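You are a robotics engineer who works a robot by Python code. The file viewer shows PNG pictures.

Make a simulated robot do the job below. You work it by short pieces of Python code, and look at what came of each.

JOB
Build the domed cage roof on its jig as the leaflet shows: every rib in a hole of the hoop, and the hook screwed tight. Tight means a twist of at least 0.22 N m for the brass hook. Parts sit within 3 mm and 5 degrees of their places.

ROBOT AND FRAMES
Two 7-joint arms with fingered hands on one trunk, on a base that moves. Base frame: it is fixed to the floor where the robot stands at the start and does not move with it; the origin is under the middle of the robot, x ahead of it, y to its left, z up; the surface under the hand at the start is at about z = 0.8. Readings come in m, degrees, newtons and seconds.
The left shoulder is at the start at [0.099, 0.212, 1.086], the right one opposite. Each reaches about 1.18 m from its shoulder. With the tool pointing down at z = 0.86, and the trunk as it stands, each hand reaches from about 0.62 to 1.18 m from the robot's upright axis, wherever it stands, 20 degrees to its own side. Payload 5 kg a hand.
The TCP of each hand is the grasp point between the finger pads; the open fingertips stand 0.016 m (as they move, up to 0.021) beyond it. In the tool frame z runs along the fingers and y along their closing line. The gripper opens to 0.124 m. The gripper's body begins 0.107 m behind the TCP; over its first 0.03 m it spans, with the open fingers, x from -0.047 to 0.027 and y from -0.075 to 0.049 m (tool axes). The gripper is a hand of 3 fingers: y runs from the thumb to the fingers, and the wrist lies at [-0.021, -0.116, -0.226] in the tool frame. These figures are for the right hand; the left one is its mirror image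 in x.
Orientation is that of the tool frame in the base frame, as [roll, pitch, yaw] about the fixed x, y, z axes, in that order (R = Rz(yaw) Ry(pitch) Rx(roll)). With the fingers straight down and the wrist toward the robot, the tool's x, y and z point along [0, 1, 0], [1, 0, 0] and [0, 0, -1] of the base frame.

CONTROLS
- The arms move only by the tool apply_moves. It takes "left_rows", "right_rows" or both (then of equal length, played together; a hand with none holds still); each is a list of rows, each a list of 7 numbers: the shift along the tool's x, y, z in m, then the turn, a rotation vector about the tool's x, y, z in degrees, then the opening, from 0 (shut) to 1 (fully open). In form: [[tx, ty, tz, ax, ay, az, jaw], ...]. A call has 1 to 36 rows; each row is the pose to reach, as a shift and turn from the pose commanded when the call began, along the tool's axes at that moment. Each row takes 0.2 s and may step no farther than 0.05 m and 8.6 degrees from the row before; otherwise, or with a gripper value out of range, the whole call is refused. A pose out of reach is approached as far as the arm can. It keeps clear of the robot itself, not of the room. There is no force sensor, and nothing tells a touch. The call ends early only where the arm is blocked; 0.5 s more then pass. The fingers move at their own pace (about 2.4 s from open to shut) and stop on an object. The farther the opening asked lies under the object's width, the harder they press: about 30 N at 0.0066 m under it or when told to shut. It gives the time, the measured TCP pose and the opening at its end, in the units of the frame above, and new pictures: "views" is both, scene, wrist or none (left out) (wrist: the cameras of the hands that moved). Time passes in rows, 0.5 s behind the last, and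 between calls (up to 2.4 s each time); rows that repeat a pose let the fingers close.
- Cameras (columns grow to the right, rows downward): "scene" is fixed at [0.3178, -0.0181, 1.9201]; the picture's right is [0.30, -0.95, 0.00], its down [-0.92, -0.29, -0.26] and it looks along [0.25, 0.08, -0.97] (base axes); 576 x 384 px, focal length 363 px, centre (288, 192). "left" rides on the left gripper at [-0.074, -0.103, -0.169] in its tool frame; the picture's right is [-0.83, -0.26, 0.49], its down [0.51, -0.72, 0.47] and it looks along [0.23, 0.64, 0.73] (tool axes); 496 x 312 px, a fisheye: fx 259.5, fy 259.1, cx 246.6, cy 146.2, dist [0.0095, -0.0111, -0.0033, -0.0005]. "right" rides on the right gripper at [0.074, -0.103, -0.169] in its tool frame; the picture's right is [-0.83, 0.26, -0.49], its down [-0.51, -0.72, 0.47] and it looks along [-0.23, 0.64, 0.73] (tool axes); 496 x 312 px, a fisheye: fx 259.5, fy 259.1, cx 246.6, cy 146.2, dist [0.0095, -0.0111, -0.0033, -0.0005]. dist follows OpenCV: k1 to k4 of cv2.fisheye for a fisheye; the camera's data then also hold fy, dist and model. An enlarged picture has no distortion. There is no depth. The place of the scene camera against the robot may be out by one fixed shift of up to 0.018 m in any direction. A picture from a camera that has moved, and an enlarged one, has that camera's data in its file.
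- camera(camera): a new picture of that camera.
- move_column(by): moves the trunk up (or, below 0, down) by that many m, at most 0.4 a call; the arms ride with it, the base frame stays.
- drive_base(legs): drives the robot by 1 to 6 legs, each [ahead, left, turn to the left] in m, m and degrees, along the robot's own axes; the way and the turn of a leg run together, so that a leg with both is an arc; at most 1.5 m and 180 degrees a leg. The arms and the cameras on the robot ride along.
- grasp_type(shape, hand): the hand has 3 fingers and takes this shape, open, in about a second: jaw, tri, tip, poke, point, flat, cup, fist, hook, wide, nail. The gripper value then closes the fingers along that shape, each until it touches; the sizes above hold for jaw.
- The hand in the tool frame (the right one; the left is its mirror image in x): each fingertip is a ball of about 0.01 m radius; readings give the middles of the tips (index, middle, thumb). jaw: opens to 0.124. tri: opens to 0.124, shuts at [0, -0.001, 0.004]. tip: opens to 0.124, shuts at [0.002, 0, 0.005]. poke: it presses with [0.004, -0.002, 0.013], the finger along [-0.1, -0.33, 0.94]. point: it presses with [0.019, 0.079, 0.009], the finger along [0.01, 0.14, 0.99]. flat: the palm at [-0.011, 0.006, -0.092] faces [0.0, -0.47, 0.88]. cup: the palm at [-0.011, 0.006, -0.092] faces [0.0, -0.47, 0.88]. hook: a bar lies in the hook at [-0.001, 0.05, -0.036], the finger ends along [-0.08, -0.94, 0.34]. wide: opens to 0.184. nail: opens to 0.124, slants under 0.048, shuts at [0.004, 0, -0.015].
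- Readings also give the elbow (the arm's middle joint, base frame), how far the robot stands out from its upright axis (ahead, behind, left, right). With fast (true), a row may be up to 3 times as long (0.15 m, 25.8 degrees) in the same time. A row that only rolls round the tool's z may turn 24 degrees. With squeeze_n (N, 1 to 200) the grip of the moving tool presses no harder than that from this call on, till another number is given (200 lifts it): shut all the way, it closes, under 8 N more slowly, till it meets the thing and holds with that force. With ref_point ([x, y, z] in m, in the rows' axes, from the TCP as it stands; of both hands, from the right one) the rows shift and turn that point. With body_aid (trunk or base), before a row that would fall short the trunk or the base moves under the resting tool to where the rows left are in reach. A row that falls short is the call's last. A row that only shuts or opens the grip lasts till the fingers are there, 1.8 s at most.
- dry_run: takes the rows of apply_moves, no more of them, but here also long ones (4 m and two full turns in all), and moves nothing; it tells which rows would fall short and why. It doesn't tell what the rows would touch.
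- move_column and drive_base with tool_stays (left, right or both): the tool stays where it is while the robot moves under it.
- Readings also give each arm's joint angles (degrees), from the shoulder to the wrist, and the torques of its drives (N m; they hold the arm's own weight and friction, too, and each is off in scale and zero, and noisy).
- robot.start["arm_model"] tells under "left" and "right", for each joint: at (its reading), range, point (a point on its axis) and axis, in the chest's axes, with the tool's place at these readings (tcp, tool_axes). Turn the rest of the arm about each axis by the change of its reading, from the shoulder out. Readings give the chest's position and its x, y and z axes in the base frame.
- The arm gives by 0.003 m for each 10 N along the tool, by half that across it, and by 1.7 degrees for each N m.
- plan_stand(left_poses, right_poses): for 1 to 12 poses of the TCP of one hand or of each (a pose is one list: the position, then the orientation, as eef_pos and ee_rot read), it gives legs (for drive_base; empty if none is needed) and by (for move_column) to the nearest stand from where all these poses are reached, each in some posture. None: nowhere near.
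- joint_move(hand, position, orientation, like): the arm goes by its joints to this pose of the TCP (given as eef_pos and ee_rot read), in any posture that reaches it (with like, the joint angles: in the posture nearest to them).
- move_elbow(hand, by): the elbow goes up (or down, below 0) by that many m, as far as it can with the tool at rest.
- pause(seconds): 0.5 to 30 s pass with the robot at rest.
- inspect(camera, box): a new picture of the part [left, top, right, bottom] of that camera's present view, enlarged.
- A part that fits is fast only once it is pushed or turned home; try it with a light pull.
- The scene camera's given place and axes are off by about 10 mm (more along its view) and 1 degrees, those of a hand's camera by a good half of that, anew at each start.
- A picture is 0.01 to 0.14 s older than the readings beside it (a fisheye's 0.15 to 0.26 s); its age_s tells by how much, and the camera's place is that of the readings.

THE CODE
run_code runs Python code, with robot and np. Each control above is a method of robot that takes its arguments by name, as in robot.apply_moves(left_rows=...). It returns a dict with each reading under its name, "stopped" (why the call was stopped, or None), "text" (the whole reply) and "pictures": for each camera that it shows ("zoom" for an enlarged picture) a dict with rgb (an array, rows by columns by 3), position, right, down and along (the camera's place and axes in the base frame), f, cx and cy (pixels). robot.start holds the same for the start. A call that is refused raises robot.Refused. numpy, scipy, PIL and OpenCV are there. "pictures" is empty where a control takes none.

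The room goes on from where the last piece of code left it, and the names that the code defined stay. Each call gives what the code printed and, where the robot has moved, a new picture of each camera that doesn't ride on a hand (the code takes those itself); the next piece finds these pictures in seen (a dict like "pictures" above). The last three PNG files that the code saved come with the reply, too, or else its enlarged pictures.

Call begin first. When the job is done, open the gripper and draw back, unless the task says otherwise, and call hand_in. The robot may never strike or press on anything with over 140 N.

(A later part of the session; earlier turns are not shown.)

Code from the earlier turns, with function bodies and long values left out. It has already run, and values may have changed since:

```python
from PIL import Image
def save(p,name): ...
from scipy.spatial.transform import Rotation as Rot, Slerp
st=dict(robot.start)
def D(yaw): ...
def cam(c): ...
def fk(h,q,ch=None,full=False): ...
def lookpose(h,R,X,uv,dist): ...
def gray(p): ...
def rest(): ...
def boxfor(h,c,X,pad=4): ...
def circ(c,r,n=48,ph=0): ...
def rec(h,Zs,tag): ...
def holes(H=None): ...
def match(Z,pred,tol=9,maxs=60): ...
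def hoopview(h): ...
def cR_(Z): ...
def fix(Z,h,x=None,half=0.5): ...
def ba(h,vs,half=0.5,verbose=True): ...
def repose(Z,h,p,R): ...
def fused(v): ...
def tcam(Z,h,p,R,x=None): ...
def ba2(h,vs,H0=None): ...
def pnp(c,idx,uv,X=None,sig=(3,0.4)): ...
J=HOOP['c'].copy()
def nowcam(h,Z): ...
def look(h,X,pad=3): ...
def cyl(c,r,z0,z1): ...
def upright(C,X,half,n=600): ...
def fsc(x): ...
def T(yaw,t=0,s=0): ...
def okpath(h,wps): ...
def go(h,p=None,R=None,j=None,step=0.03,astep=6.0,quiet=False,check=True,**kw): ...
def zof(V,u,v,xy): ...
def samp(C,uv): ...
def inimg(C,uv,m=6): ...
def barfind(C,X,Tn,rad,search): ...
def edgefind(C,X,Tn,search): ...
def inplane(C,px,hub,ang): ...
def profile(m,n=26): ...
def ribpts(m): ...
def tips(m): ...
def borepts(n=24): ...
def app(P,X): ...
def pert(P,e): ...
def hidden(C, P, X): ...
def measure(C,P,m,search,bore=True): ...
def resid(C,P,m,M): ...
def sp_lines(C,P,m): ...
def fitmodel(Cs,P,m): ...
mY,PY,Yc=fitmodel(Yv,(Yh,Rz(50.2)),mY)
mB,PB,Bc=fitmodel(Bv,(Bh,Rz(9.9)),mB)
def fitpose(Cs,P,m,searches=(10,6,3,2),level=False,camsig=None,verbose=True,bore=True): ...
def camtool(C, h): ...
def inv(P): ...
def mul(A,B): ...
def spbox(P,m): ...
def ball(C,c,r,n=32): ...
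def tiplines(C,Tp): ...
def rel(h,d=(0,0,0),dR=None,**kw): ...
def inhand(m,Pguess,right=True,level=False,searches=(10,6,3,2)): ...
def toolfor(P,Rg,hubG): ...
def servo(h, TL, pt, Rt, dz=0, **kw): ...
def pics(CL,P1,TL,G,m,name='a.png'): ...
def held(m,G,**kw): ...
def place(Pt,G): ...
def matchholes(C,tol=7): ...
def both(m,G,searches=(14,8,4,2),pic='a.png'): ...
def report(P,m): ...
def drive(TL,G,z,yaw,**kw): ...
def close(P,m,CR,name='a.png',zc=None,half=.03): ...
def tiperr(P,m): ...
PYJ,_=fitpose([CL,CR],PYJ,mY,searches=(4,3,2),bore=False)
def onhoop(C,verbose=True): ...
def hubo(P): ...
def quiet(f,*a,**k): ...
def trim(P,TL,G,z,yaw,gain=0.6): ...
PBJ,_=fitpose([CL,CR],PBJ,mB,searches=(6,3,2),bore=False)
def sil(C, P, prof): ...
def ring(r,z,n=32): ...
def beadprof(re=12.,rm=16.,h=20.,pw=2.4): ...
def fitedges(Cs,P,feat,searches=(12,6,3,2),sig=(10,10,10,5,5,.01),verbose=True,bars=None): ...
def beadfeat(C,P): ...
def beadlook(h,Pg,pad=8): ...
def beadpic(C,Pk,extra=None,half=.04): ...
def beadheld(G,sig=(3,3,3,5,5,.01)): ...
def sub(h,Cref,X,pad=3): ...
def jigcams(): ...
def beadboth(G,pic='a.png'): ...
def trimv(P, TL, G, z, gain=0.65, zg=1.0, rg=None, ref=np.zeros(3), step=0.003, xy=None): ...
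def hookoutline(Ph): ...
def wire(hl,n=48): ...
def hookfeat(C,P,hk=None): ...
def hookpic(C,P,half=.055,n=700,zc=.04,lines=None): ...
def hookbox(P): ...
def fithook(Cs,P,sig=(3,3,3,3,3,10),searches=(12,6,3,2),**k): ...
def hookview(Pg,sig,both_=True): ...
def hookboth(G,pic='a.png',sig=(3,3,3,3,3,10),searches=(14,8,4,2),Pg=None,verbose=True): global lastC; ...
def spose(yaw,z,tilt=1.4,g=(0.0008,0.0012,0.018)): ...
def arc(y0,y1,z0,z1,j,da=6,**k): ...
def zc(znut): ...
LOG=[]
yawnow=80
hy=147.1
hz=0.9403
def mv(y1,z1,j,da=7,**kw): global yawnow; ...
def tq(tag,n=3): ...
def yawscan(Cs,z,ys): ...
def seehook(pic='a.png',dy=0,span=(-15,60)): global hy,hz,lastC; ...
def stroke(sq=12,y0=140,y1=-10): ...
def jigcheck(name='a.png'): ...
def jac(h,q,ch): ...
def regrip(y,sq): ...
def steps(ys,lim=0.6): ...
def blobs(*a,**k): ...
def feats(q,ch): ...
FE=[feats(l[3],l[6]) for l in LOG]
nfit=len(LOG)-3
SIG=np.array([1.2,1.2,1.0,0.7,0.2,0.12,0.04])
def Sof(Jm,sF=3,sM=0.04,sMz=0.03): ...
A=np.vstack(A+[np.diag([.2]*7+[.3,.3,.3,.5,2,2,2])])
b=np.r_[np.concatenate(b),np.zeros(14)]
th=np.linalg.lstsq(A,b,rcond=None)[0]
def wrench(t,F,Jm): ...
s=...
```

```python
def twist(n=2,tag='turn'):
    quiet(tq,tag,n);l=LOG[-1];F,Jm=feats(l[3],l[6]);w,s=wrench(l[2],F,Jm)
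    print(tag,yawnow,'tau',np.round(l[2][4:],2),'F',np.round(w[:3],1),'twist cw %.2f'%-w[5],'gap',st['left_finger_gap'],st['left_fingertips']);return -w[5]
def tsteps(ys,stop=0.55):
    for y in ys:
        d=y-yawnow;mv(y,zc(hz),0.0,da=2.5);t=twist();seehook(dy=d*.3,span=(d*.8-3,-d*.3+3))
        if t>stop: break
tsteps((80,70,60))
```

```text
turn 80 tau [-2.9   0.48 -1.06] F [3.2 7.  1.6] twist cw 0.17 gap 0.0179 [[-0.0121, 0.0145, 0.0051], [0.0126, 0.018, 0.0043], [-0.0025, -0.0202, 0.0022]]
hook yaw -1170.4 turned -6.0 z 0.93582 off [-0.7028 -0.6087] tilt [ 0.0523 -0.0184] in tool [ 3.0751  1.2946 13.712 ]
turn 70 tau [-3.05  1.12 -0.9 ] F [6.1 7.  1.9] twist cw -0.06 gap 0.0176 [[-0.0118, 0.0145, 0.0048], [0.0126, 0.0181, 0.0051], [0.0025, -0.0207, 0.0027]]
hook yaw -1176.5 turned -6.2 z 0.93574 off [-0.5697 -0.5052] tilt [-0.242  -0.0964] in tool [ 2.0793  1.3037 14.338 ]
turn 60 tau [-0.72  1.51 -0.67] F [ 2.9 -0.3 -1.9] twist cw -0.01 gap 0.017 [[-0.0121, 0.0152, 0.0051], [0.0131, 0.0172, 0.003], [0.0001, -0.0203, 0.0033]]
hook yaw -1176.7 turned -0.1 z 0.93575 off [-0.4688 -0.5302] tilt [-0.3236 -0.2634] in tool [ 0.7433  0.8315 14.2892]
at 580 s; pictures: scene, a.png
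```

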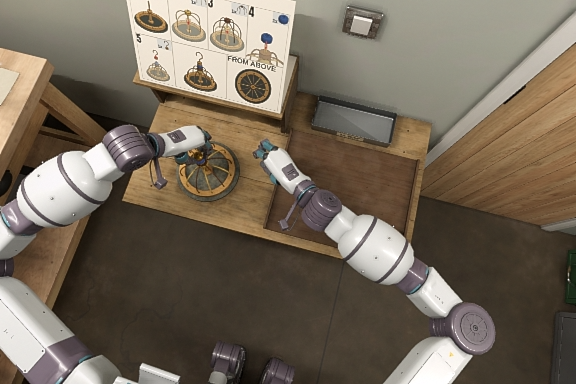

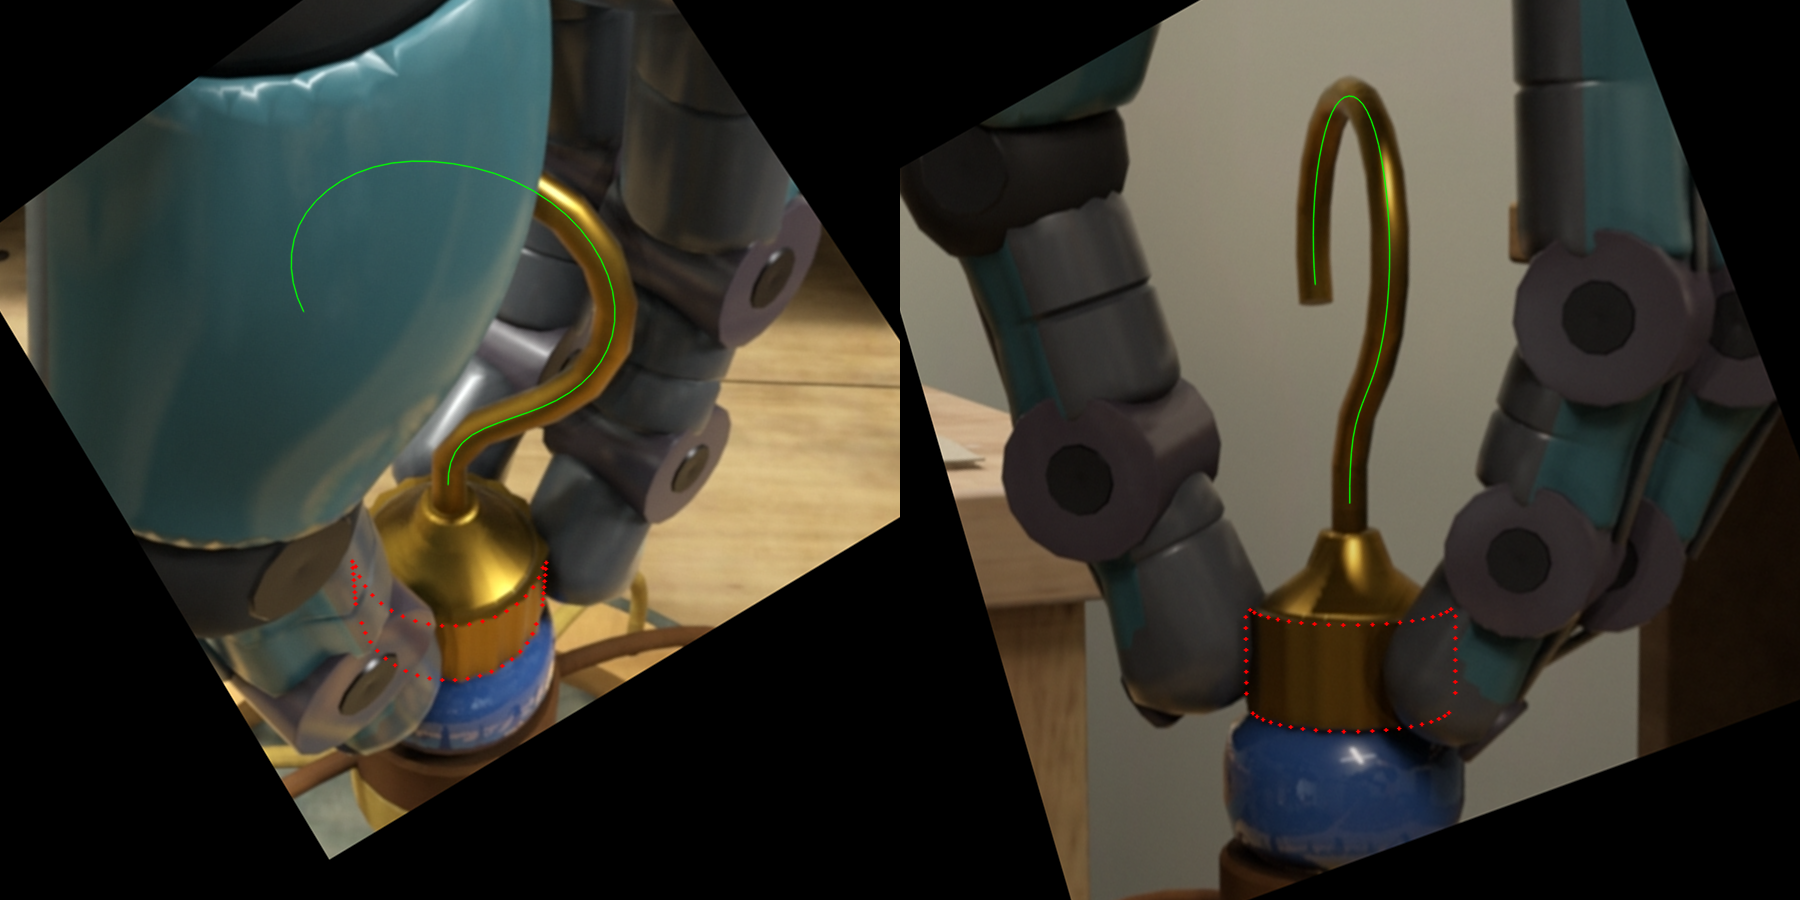

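```python
go('left',j=0.35,check=False,quiet=True)
mv(100,zc(hz),0.35);twist(1,'open');seehook(dy=0,span=(-10,10))
go('left',j=0.0,check=False,squeeze_n=30,quiet=True);rest();twist(2,'shut');seehook(dy=0,span=(-10,10))
tsteps((93,86,79,72,65))
```

```text
open 100 tau [-1.6   0.66 -0.66] F [-0.3  0.2 -0. ] twist cw -0.01 gap 0.0442 [[-0.013, 0.031, 0.0053], [0.0123, 0.0317, 0.0036], [-0.0004, -0.0326, 0.0028]]
hook yaw -1176.4 turned 0.2 z 0.9356 off [-0.1247  0.124 ] tilt [0.0213 0.0865] in tool [ 1.3379  0.4532 15.2798]
shut 100 tau [-2.48  0.51 -0.7 ] F [ 2.4  2.8 -0.4] twist cw 0.01 gap 0.0132 [[-0.0134, 0.012, 0.0055], [0.0133, 0.0164, 0.0041], [0.0, -0.0214, 0.0025]]
hook yaw -1176.5 turned -0.1 z 0.93549 off [-0.7486 -0.541 ] tilt [0.3421 0.3149] in tool [ 2.0002  0.3133 14.9267]
turn 93 tau [-0.98  0.52 -0.82] F [-1.   0.3 -3.2] twist cw 0.14 gap 0.0142 [[-0.0126, 0.0138, 0.0059], [0.0137, 0.017, 0.0038], [-0.0016, -0.02, 0.0028]]
hook yaw -1177.6 turned -1.0 z 0.93564 off [-0.1617  0.1673] tilt [0.1027 0.2004] in tool [ 2.5641  1.0711 15.4013]
turn 86 tau [-1.    0.08 -1.07] F [-1.9  2.7 -3.5] twist cw 0.30 gap 0.0131 [[-0.0126, 0.0138, 0.0059], [0.0124, 0.0165, 0.0041], [-0.0007, -0.0205, 0.0038]]
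hook yaw -1183.0 turned -5.4 z 0.93579 off [-0.5439 -0.4931] tilt [-0.1046 -0.0403] in tool [ 1.6898  0.1207 14.375 ]
turn 79 tau [-1.21  0.22 -1.06] F [-0.5  3.3 -3.7] twist cw 0.28 gap 0.0132 [[-0.0126, 0.0138, 0.0059], [0.0121, 0.0169, 0.0054], [-0.0007, -0.0205, 0.0038]]
hook yaw -1189.5 turned -6.6 z 0.93586 off [-0.4426 -0.5351] tilt [-0.2335 -0.1043] in tool [ 2.3276  0.2826 14.2776]
turn 72 tau [-0.9   0.08 -1.14] F [-1.1  3.7 -4. ] twist cw 0.34 gap 0.013 [[-0.0138, 0.0117, 0.0047], [0.0116, 0.0184, 0.005], [0.0002, -0.0211, 0.0035]]
hook yaw -1196.1 turned -6.6 z 0.93565 off [-0.3658  0.1354] tilt [0.0664 0.3332] in tool [ 2.6232  0.994  14.9914]
turn 65 tau [-2.54  0.62 -1.25] F [ 4.8  7.  -2.6] twist cw 0.27 gap 0.0134 [[-0.0138, 0.0117, 0.0047], [0.0129, 0.0184, 0.0043], [-0.0017, -0.0197, 0.0038]]
hook yaw -1196.4 turned -0.3 z 0.93584 off [-0.7241 -0.4556] tilt [-0.017  -0.1814] in tool [ 2.1809  0.2225 14.3349]
at 597 s; pictures: scene, a.png
```

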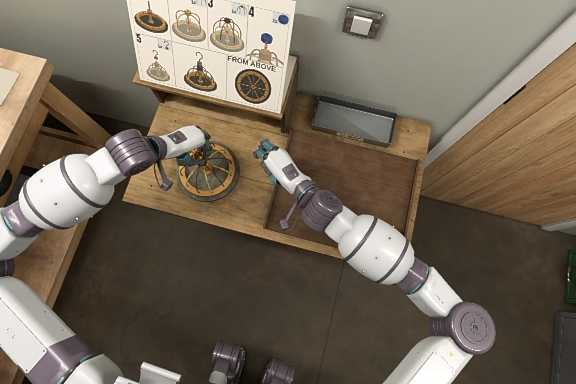

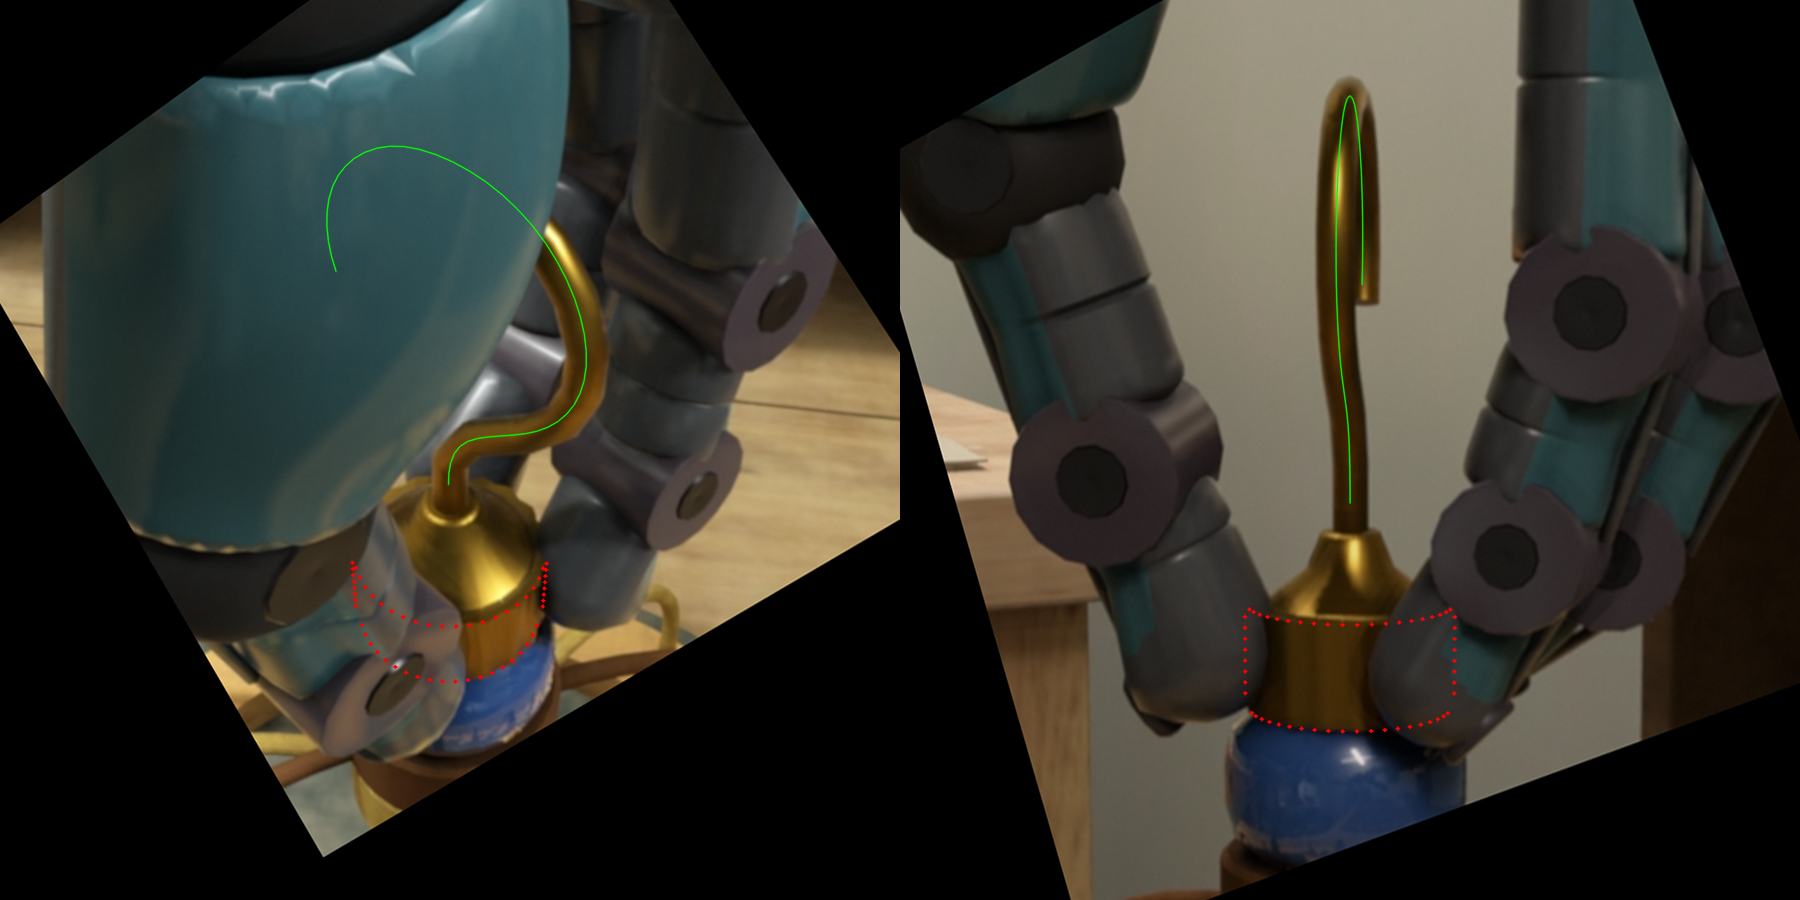

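```python
ye=lambda l:np.degrees(Rot.from_matrix(l[4][1]@l[5][1].T).as_rotvec())[2]
free=[l for l in LOG[:nfit-3] if l[0]=='turn' and 60<=l[1]<=100]
print('free yaw err',np.mean([ye(l) for l in free]),np.std([ye(l) for l in free]),len(free),'free twist',np.mean([-wrench(l[2],*feats(l[3],l[6]))[0][5] for l in free]))
print([(l[0],l[1],round(ye(l),2)) for l in LOG[-10:]])
go('left',j=0.35,check=False,quiet=True);twist(1,'open');print(ye(LOG[-1]));seehook(dy=0,span=(-10,10));
```

```text
free yaw err 0.13740704933382786 0.18320059601047198 16 free twist -0.03924509038306357
[('turn', 80, np.float64(0.1)), ('turn', 70, np.float64(0.1)), ('turn', 60, np.float64(0.4)), ('open', 100, np.float64(-0.1)), ('shut', 100, np.float64(0.0)), ('turn', 93, np.float64(0.2)), ('turn', 86, np.float64(0.4)), ('turn', 79, np.float64(0.3)), ('turn', 72, np.float64(0.5)), ('turn', 65, np.float64(0.4))]
open 65 tau [-0.39  1.07 -0.64] F [-0.6  0.2 -0.2] twist cw -0.02 gap 0.0441 [[-0.0115, 0.0323, 0.0051], [0.0118, 0.032, 0.0052], [0.0001, -0.0325, 0.0049]]
-0.19991263199826712
hook yaw -1195.9 turned 0.5 z 0.93564 off [-0.602  -0.5348] tilt [-0.1404 -0.0076] in tool [ 0.3786  0.6384 13.993 ]
at 599 s; pictures: scene, a.png
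```

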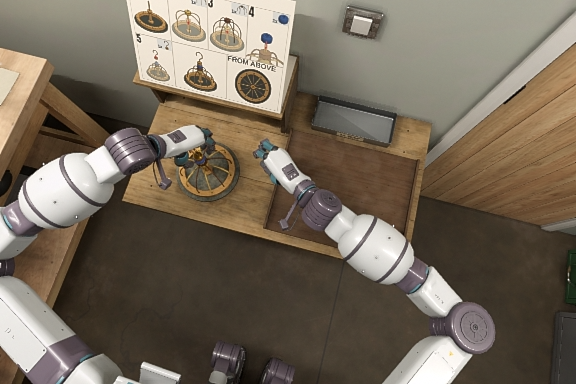

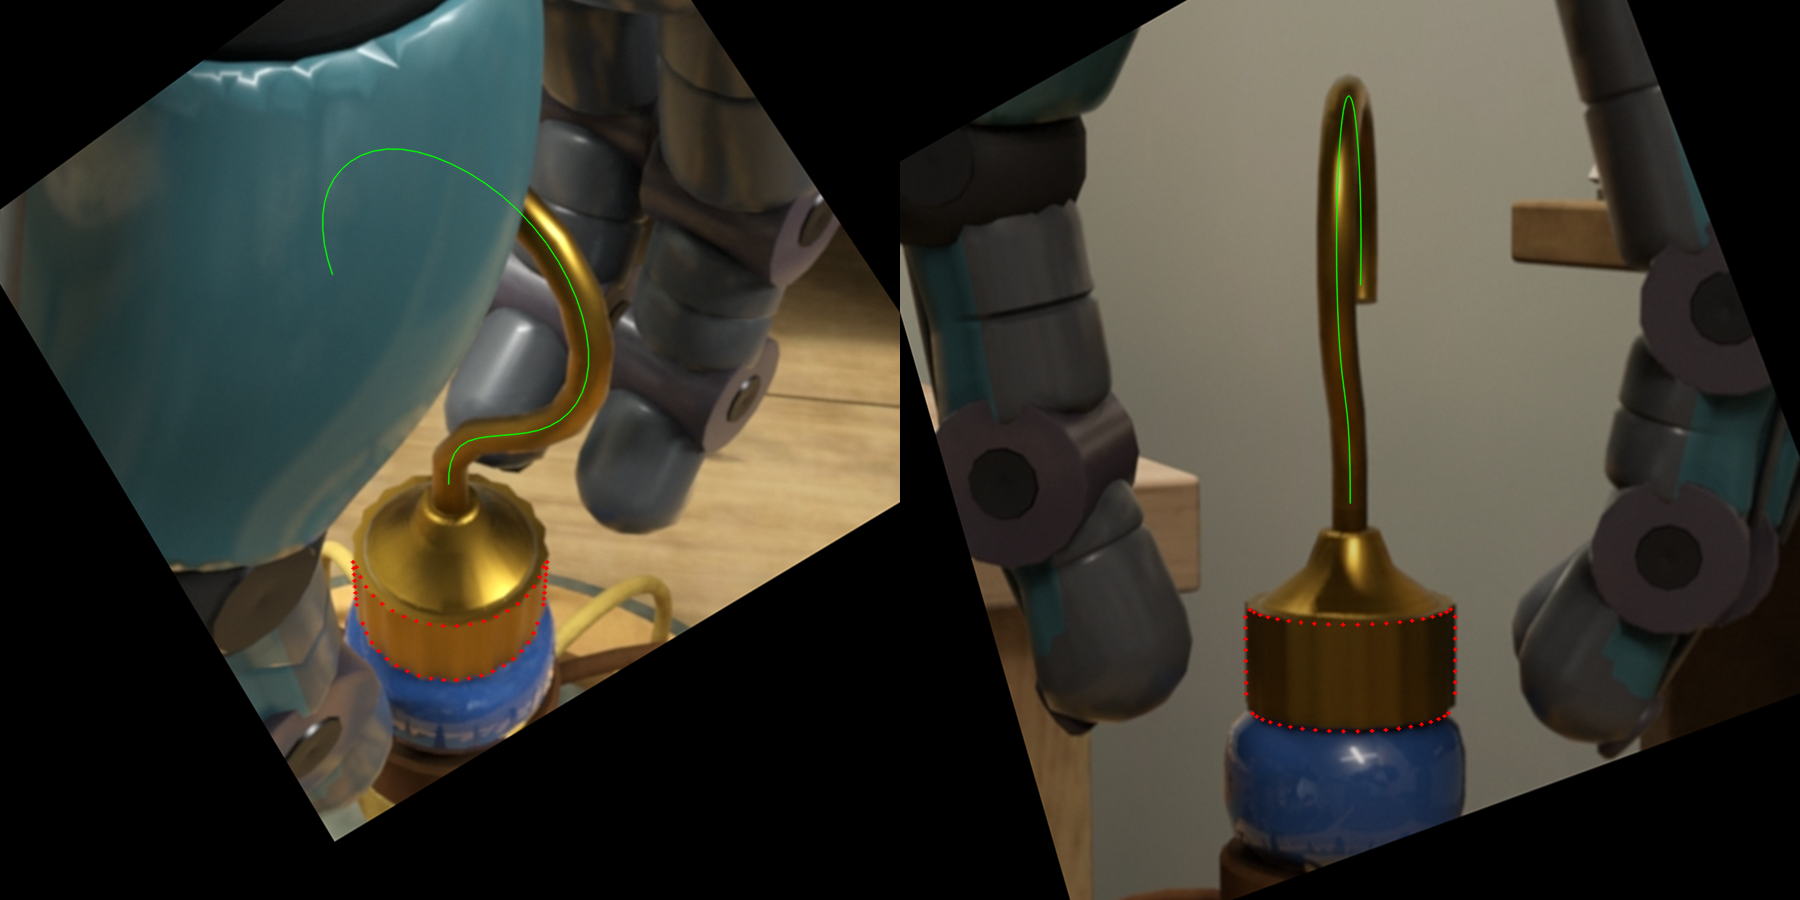

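```python
mv(92,zc(hz),0.35);twist(1,'open');seehook(dy=0,span=(-10,10));h0=hy
go('left',j=0.0,check=False,squeeze_n=30,quiet=True);rest();twist(2,'shut');print(ye(LOG[-1]))
for y in(86,81,76,71,66,61):
    mv(y,zc(hz),0.0,da=2.5);t=twist();print('defl',round(ye(LOG[-1]),2));seehook(dy=-2,span=(-9,6))
    if t>0.45 or h0-hy>10: break
```

```text
open 92 tau [-1.31  0.83 -0.67] F [ 0.1  0.3 -0.5] twist cw 0.01 gap 0.0441 [[-0.0115, 0.0323, 0.0051], [0.0118, 0.032, 0.0052], [0.0001, -0.0325, 0.0049]]
hook yaw -1195.9 turned 0.0 z 0.9357 off [-0.4191  0.0704] tilt [-0.051   0.0566] in tool [ 1.6288  0.2262 13.9467]
shut 92 tau [-2.47  0.69 -0.62] F [2.7 3.3 1.2] twist cw -0.13 gap 0.0157 [[-0.0125, 0.0128, 0.0033], [0.0129, 0.017, 0.0049], [0.0011, -0.0212, 0.003]]
-0.4000870633840636
turn 86 tau [-2.26  0.58 -0.7 ] F [1.2 3.9 2. ] twist cw -0.11 gap 0.0156 [[-0.0122, 0.0143, 0.0048], [0.0135, 0.0158, 0.0046], [-0.0016, -0.021, 0.0033]]
defl -0.1
hook yaw -1195.6 turned 0.3 z 0.93586 off [-0.7899 -0.2698] tilt [-0.0079 -0.4624] in tool [ 1.8529  0.1933 13.1314]
turn 81 tau [-1.48  0.76 -0.88] F [-0.8  2.9  2.4] twist cw 0.16 gap 0.0154 [[-0.0122, 0.0143, 0.0048], [0.0142, 0.0159, 0.0048], [-0.002, -0.0197, 0.0029]]
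defl 0.3
hook yaw -1196.2 turned -0.5 z 0.93568 off [-0.6756 -0.2489] tilt [ 0.1218 -0.1681] in tool [ 1.2858  0.3541 13.0692]
turn 76 tau [-1.13  1.   -0.9 ] F [-0.3  1.4  0.6] twist cw 0.23 gap 0.0149 [[-0.0128, 0.0146, 0.0044], [0.014, 0.015, 0.0047], [-0.0006, -0.0196, 0.0028]]
defl 0.4
hook yaw -1197.7 turned -1.5 z 0.9357 off [-0.8517 -0.4977] tilt [ 0.2056 -0.0629] in tool [ 0.6581  0.5011 13.2995]
turn 71 tau [-1.03  1.44 -0.85] F [1.4 0.6 0.4] twist cw 0.23 gap 0.015 [[-0.0128, 0.0146, 0.0044], [0.0141, 0.0166, 0.0038], [0.0003, -0.0202, 0.0026]]
defl 0.5
hook yaw -1201.9 turned -4.2 z 0.93583 off [-0.576  -0.3513] tilt [-0.1784  0.0004] in tool [ 0.4184  0.8157 12.9991]
turn 66 tau [-1.09  1.6  -0.94] F [1.9 1.6 2.3] twist cw 0.31 gap 0.015 [[-0.0139, 0.0144, 0.0053], [0.0141, 0.0166, 0.0038], [0.0003, -0.0202, 0.0026]]
defl 0.5
hook yaw -1206.2 turned -4.3 z 0.93583 off [-0.6542 -0.5531] tilt [-0.0958 -0.0037] in tool [ 0.203   1.1286 13.2937]
at 613 s; pictures: scene, a.png
```

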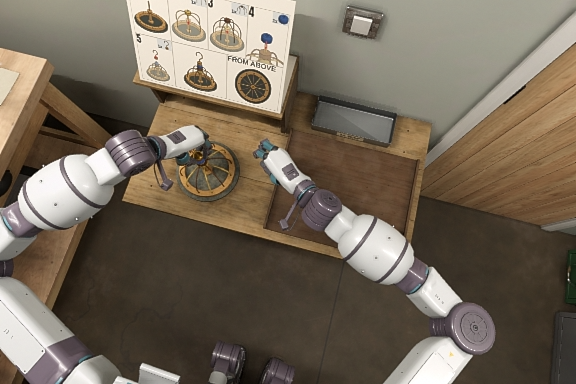

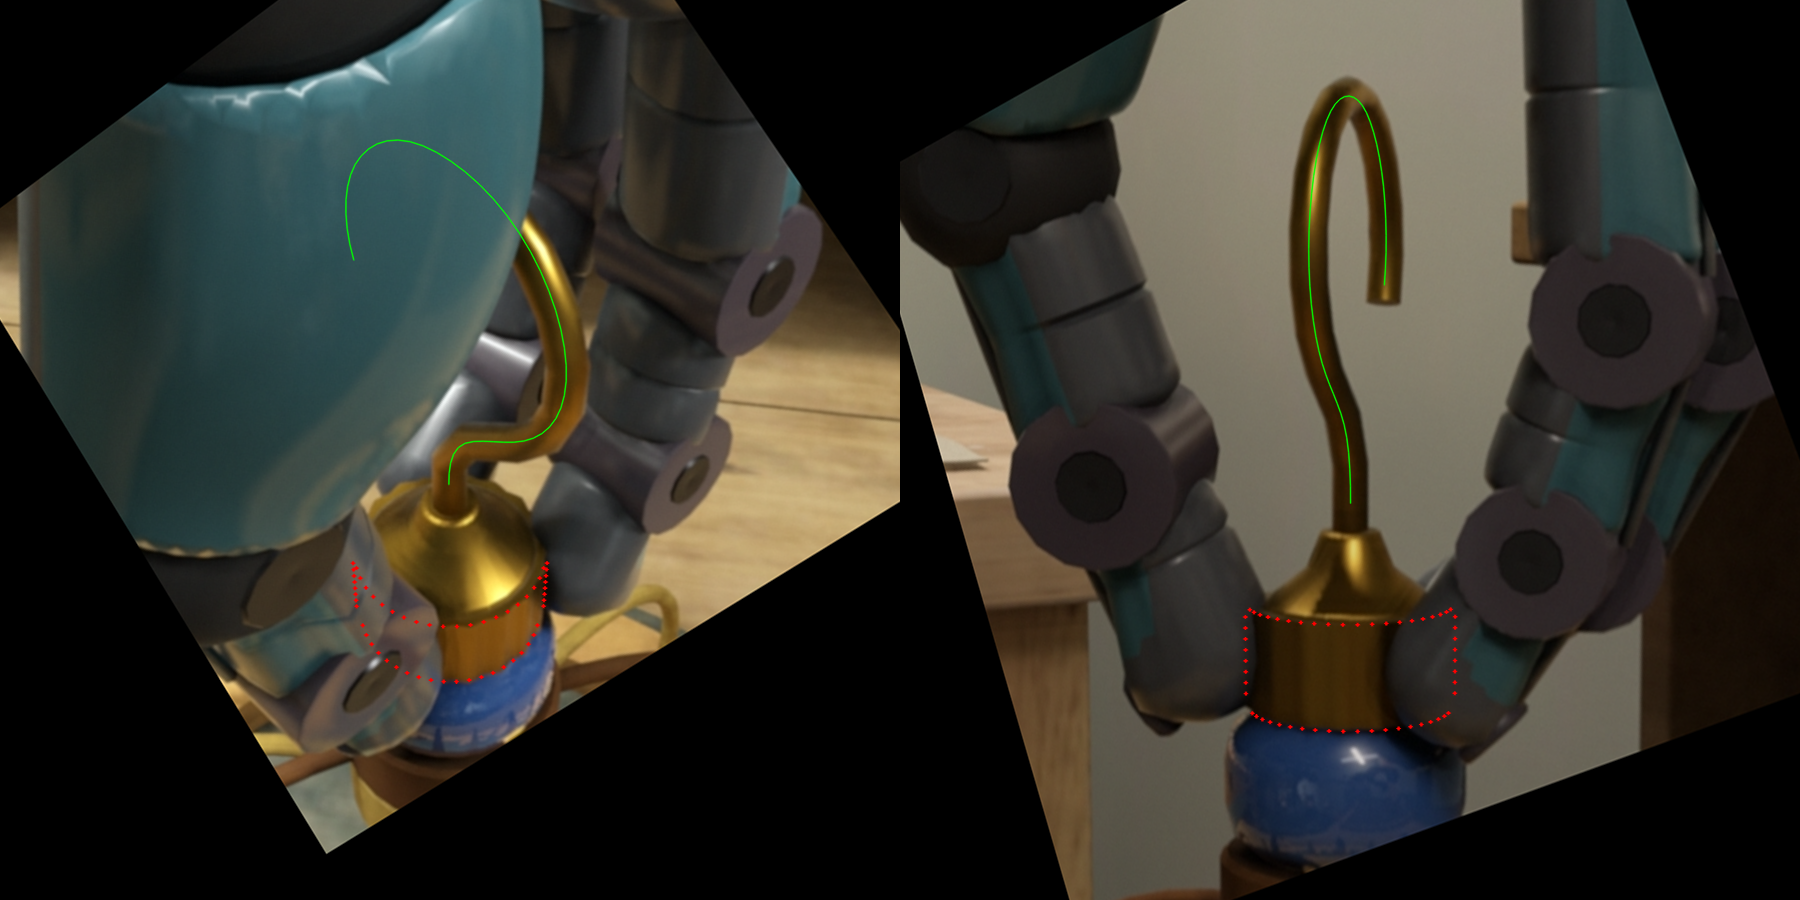

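```python
h0=hy
for y in(61,56,51,46,41):
    h1=hy;mv(y,zc(hz),0.0,da=2.5);t=twist();print('defl',round(ye(LOG[-1]),2));seehook(dy=-2,span=(-9,6))
    if t>0.44 or h0-hy>18: break
```

```text
turn 61 tau [-0.02  0.78 -0.54] F [-0.3 -0.8 -4.4] twist cw -0.14 gap 0.0104 [[-0.0129, 0.0103, 0.0032], [0.0129, 0.0141, 0.0054], [0.0124, -0.0143, 0.0003]]
defl -0.3
hook yaw -1225.7 turned -19.5 z 0.93572 off [-0.8907 -0.3185] tilt [-0.3029 -0.5847] in tool [ 0.0265  0.2835 15.6022]
at 614 s; pictures: scene, a.png
```

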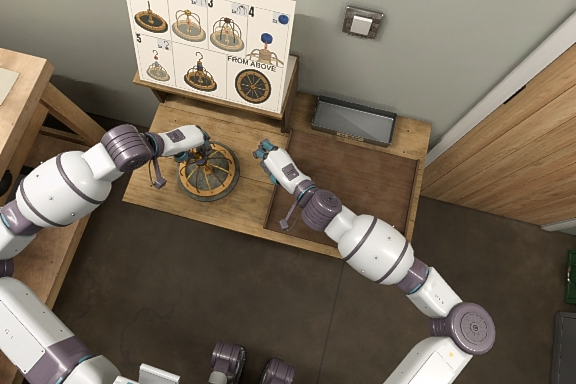

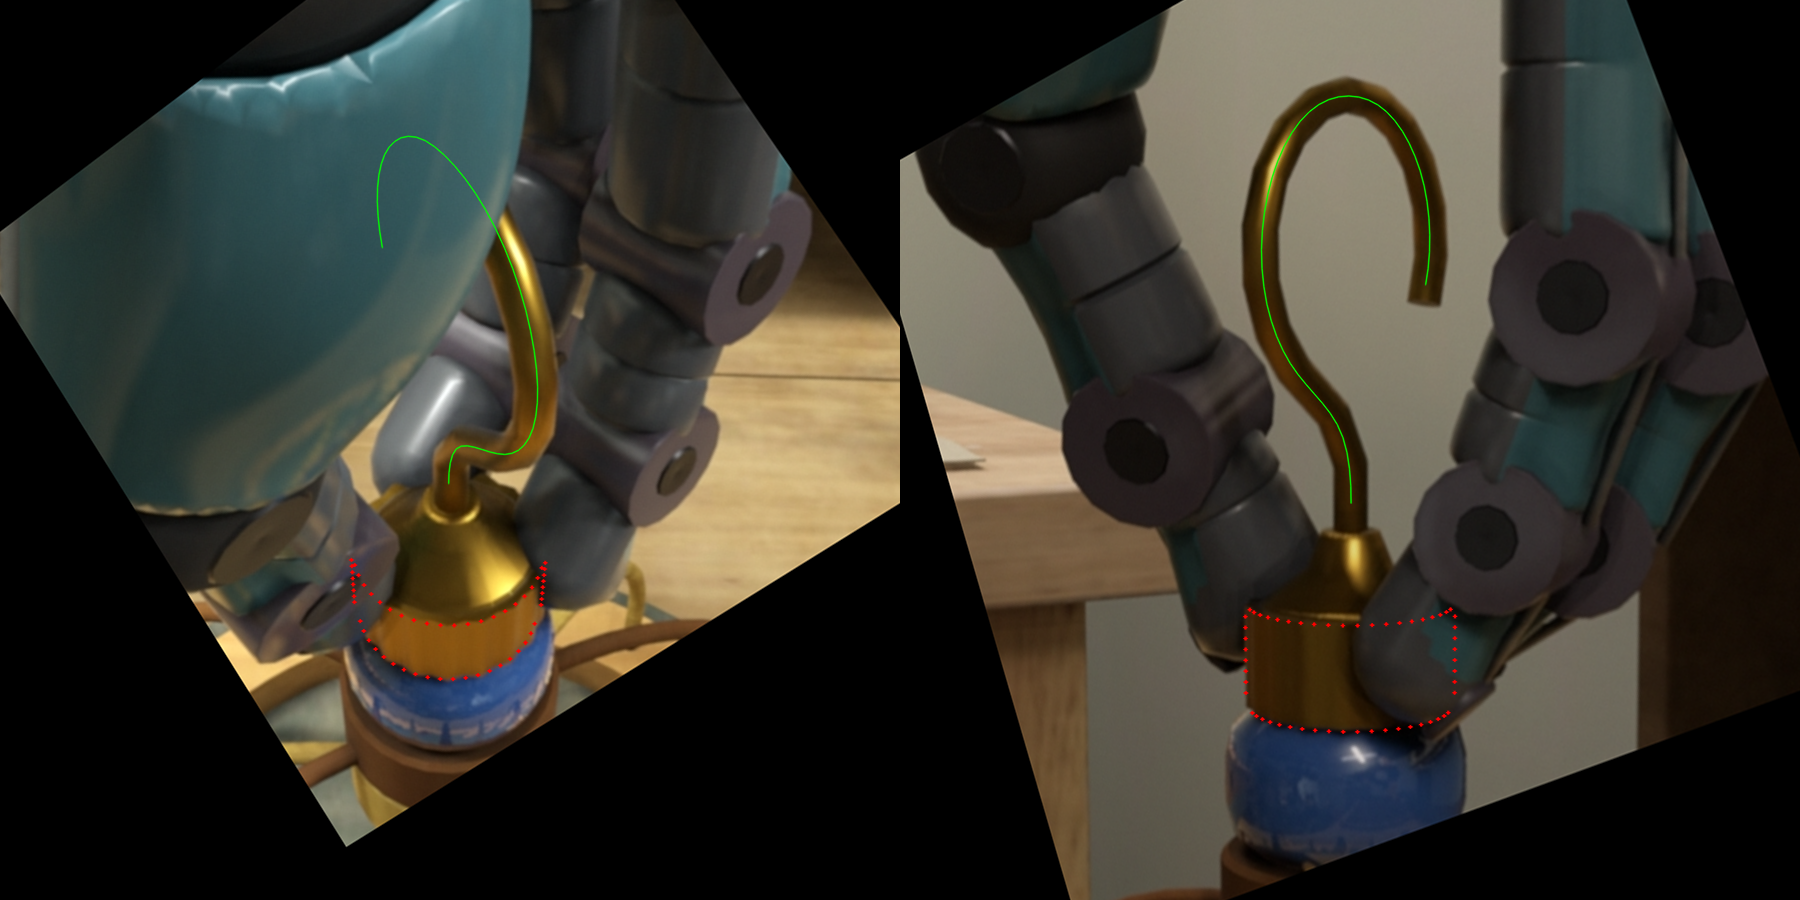

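```python
go('left',j=0.35,check=False,quiet=True);rest();print(st['left_fingertips'])
mv(95,zc(hz),0.35);twist(1,'open');seehook(dy=0,span=(-10,10))
Z=sub('right',lastC[1],cyl(J,.024,.885,.96));V=upright(Z,[J[0],J[1],.925],.04,900);save(V,'b.png')
go('left',j=0.0,check=False,squeeze_n=14,quiet=True);rest();twist(2,'shut');print(ye(LOG[-1]))
h0=hy
for y in(89,83,77,71):
    mv(y,zc(hz),0.0,da=2.5);t=twist();print('defl',round(ye(LOG[-1]),2));seehook(dy=-1,span=(-9,6))
    if h0-hy>5: break
```

```text
[[-0.0117, 0.032, 0.0049], [0.0115, 0.0325, 0.0042], [0.0001, -0.0331, 0.0034]]
open 95 tau [-1.48  0.73 -0.66] F [-0.4  0.4  0.2] twist cw -0.01 gap 0.045 [[-0.0117, 0.032, 0.0049], [0.0115, 0.0325, 0.0042], [0.0001, -0.0331, 0.0034]]
hook yaw -1226.0 turned -0.3 z 0.93575 off [-0.5701 -1.3442] tilt [-0.4928  0.1542] in tool [ 2.216   0.6645 15.8103]
shut 95 tau [-2.    0.57 -0.66] F [0.8 2.1 0.6] twist cw -0.06 gap 0.0188 [[-0.0122, 0.0142, 0.0055], [0.0121, 0.0181, 0.0032], [-0.0003, -0.0218, 0.003]]
-0.10017440600133874
turn 89 tau [-2.34  0.72 -0.8 ] F [1.6 3.4 2.3] twist cw 0.06 gap 0.0177 [[-0.0131, 0.0138, 0.0042], [0.0121, 0.0181, 0.0032], [-0.0006, -0.0211, 0.0029]]
defl 0.4
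hook yaw -1225.7 turned 0.3 z 0.93577 off [-1.1345 -1.0378] tilt [-0.2063 -0.557 ] in tool [ 2.1716  0.6234 15.0821]
turn 83 tau [-2.91  0.94 -0.88] F [5.  4.9 0.7] twist cw 0.09 gap 0.017 [[-0.0142, 0.0124, 0.0055], [0.0121, 0.0181, 0.0032], [-0.0007, -0.0207, 0.0042]]
defl 0.1
hook yaw -1226.2 turned -0.5 z 0.93576 off [-0.8231 -0.8289] tilt [-0.1154 -0.129 ] in tool [ 2.8871  0.1494 14.2021]
turn 77 tau [-2.99  0.52 -1.06] F [ 4.4  7.3 -0. ] twist cw 0.13 gap 0.0162 [[-0.0122, 0.0127, 0.0043], [0.0125, 0.0199, 0.004], [-0.0013, -0.0206, 0.003]]
defl 0.2
hook yaw -1226.4 turned -0.2 z 0.9357 off [-1.0198 -0.8745] tilt [ 0.1054 -0.1346] in tool [ 4.135   0.6413 14.8343]
turn 71 tau [-3.21  0.72 -1.19] F [ 6.2  8.  -0.8] twist cw 0.20 gap 0.0161 [[-0.0122, 0.0127, 0.0043], [0.0125, 0.0199, 0.004], [-0.0017, -0.0211, 0.003]]
defl 0.3
hook yaw -1226.9 turned -0.5 z 0.93576 off [-0.8711 -0.6307] tilt [-0.169 -0.335] in tool [ 3.9876  0.2347 14.5172]
at 629 s; pictures: scene, b.png, a.png
```

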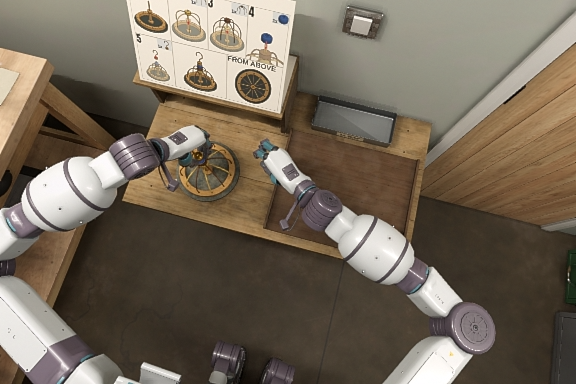

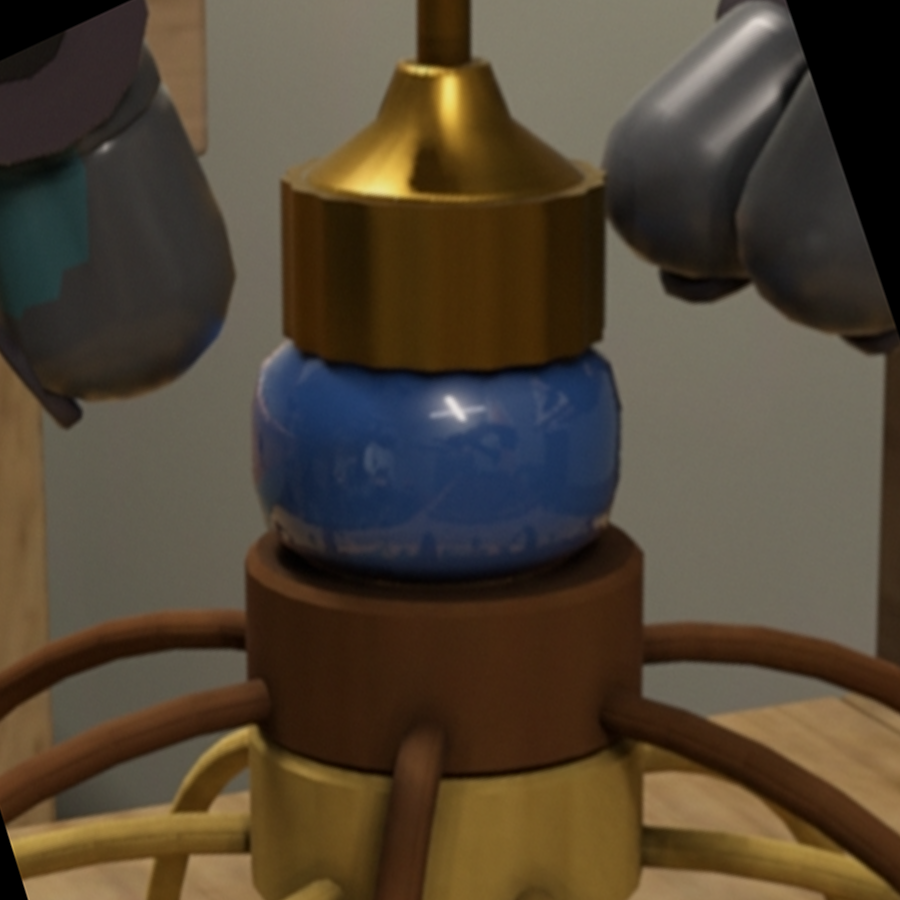

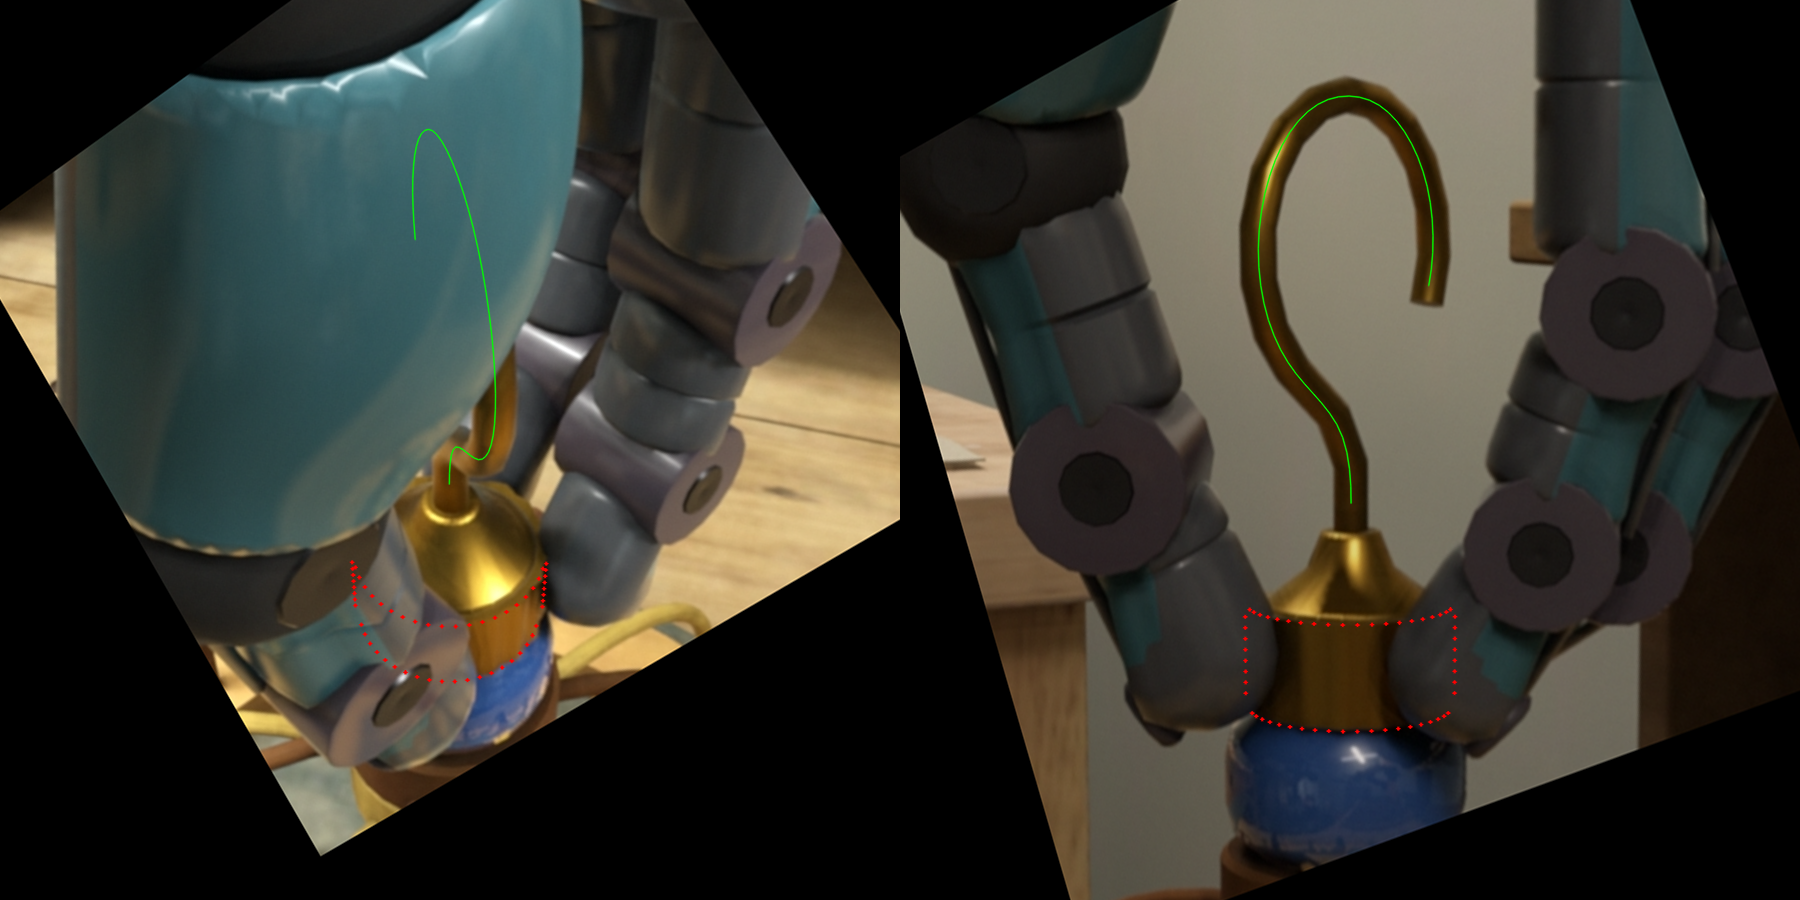

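```python
go('left',j=0.75,check=False,squeeze_n=200);rest();print(st['left_fingertips'])
rel('left',[0,0,0.12],step=0.012);rest()
go('left',[J[0]-.05,J[1]+.12,1.06],D(90),j=1.0);rest();rest()
CLj,CRj=jigcams()
Py,_=fitpose([CLj,CRj],PYJ,mY,searches=(5,3,2),bore=False);report(Py,mY)
Pb,_=fitpose([CLj,CRj],PBJ,mB,searches=(5,3,2),bore=False);report(Pb,mB)
seehook(pic=None,span=(-10,10))
XA=np.vstack([circ(J,.10),cyl(J,.03,.9,1.025)])
Image.fromarray(np.hstack([upright(look(h,XA),[J[0],J[1],.9],.13,900)['rgb'] for h in('left','right')])).save('a.png')
jigcheck('b.png')
```

```text
left t 631.2 pos [0.5782 0.3265 0.9494] rot [179.2  -0.2  71.1] gap 0.0948 | err mm [ 0.3 -1.3  2.2] deg [0.25 0.12 0.1 ]
[[-0.012, 0.0555, 0.0045], [0.0123, 0.057, 0.005], [0.0002, -0.0576, 0.0042]]
left t 634.1 pos [0.578  0.3269 1.0702] rot [179.2  -0.2  71.1] gap 0.0948 | err mm [ 0.1 -0.9  3. ] deg [0.25 0.12 0.1 ]
left t 636.1 pos [0.5283 0.4484 1.0615] rot [179.8   0.   90. ] gap 0.1237 | err mm [0.2 0.7 1.5] deg [-0.  -0.2  0. ]
jig [] [ 3.3245 -0.3742 -1.5342 -0.2294 -0.3496 -0.2708] inl 174 / 230
jig [] [ 1.4421  2.0403  0.3348  0.2511 -0.4348 -0.2993] inl 200 / 296
fit [0.5777 0.3266 0.9001] [ 0.1743 -0.0587 33.2259] med px 0.28 n [133, 141] inl 204
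hub top z 0.9001 hub bottom off [-0.43 -1.11] rot [ 0.1743 -0.0587 33.2259] 
tip errs x [-0.6 -0.8 -0.6 -0.3 -0.2 -0.4] y [-0.6 -0.9 -1.1 -1.1 -0.9 -0.6] z [-12.6 -12.4 -12.5 -12.8 -12.9 -12.9]
fit [0.5777 0.3272 0.9161] [ 0.0397 -0.0916  3.0279] med px 0.11 n [142, 145] inl 257
hub top z 0.9161 hub bottom off [-0.39 -0.55] rot [ 0.0397 -0.0916  3.0279] 
tip errs x [-0.3 -0.3 -0.3 -0.3 -0.2 -0.2] y [-0.5 -0.5 -0.5 -0.5 -0.5 -0.5] z [-12.6 -12.6 -12.7 -12.9 -12.8 -12.7]
hook yaw -1226.9 turned -0.1 z 0.93589 off [-0.8418 -0.6621] tilt [-0.0765 -0.1831] in tool [-119.9306   49.504   125.3432]
at 637 s; pictures: scene, a.png, b.png
```

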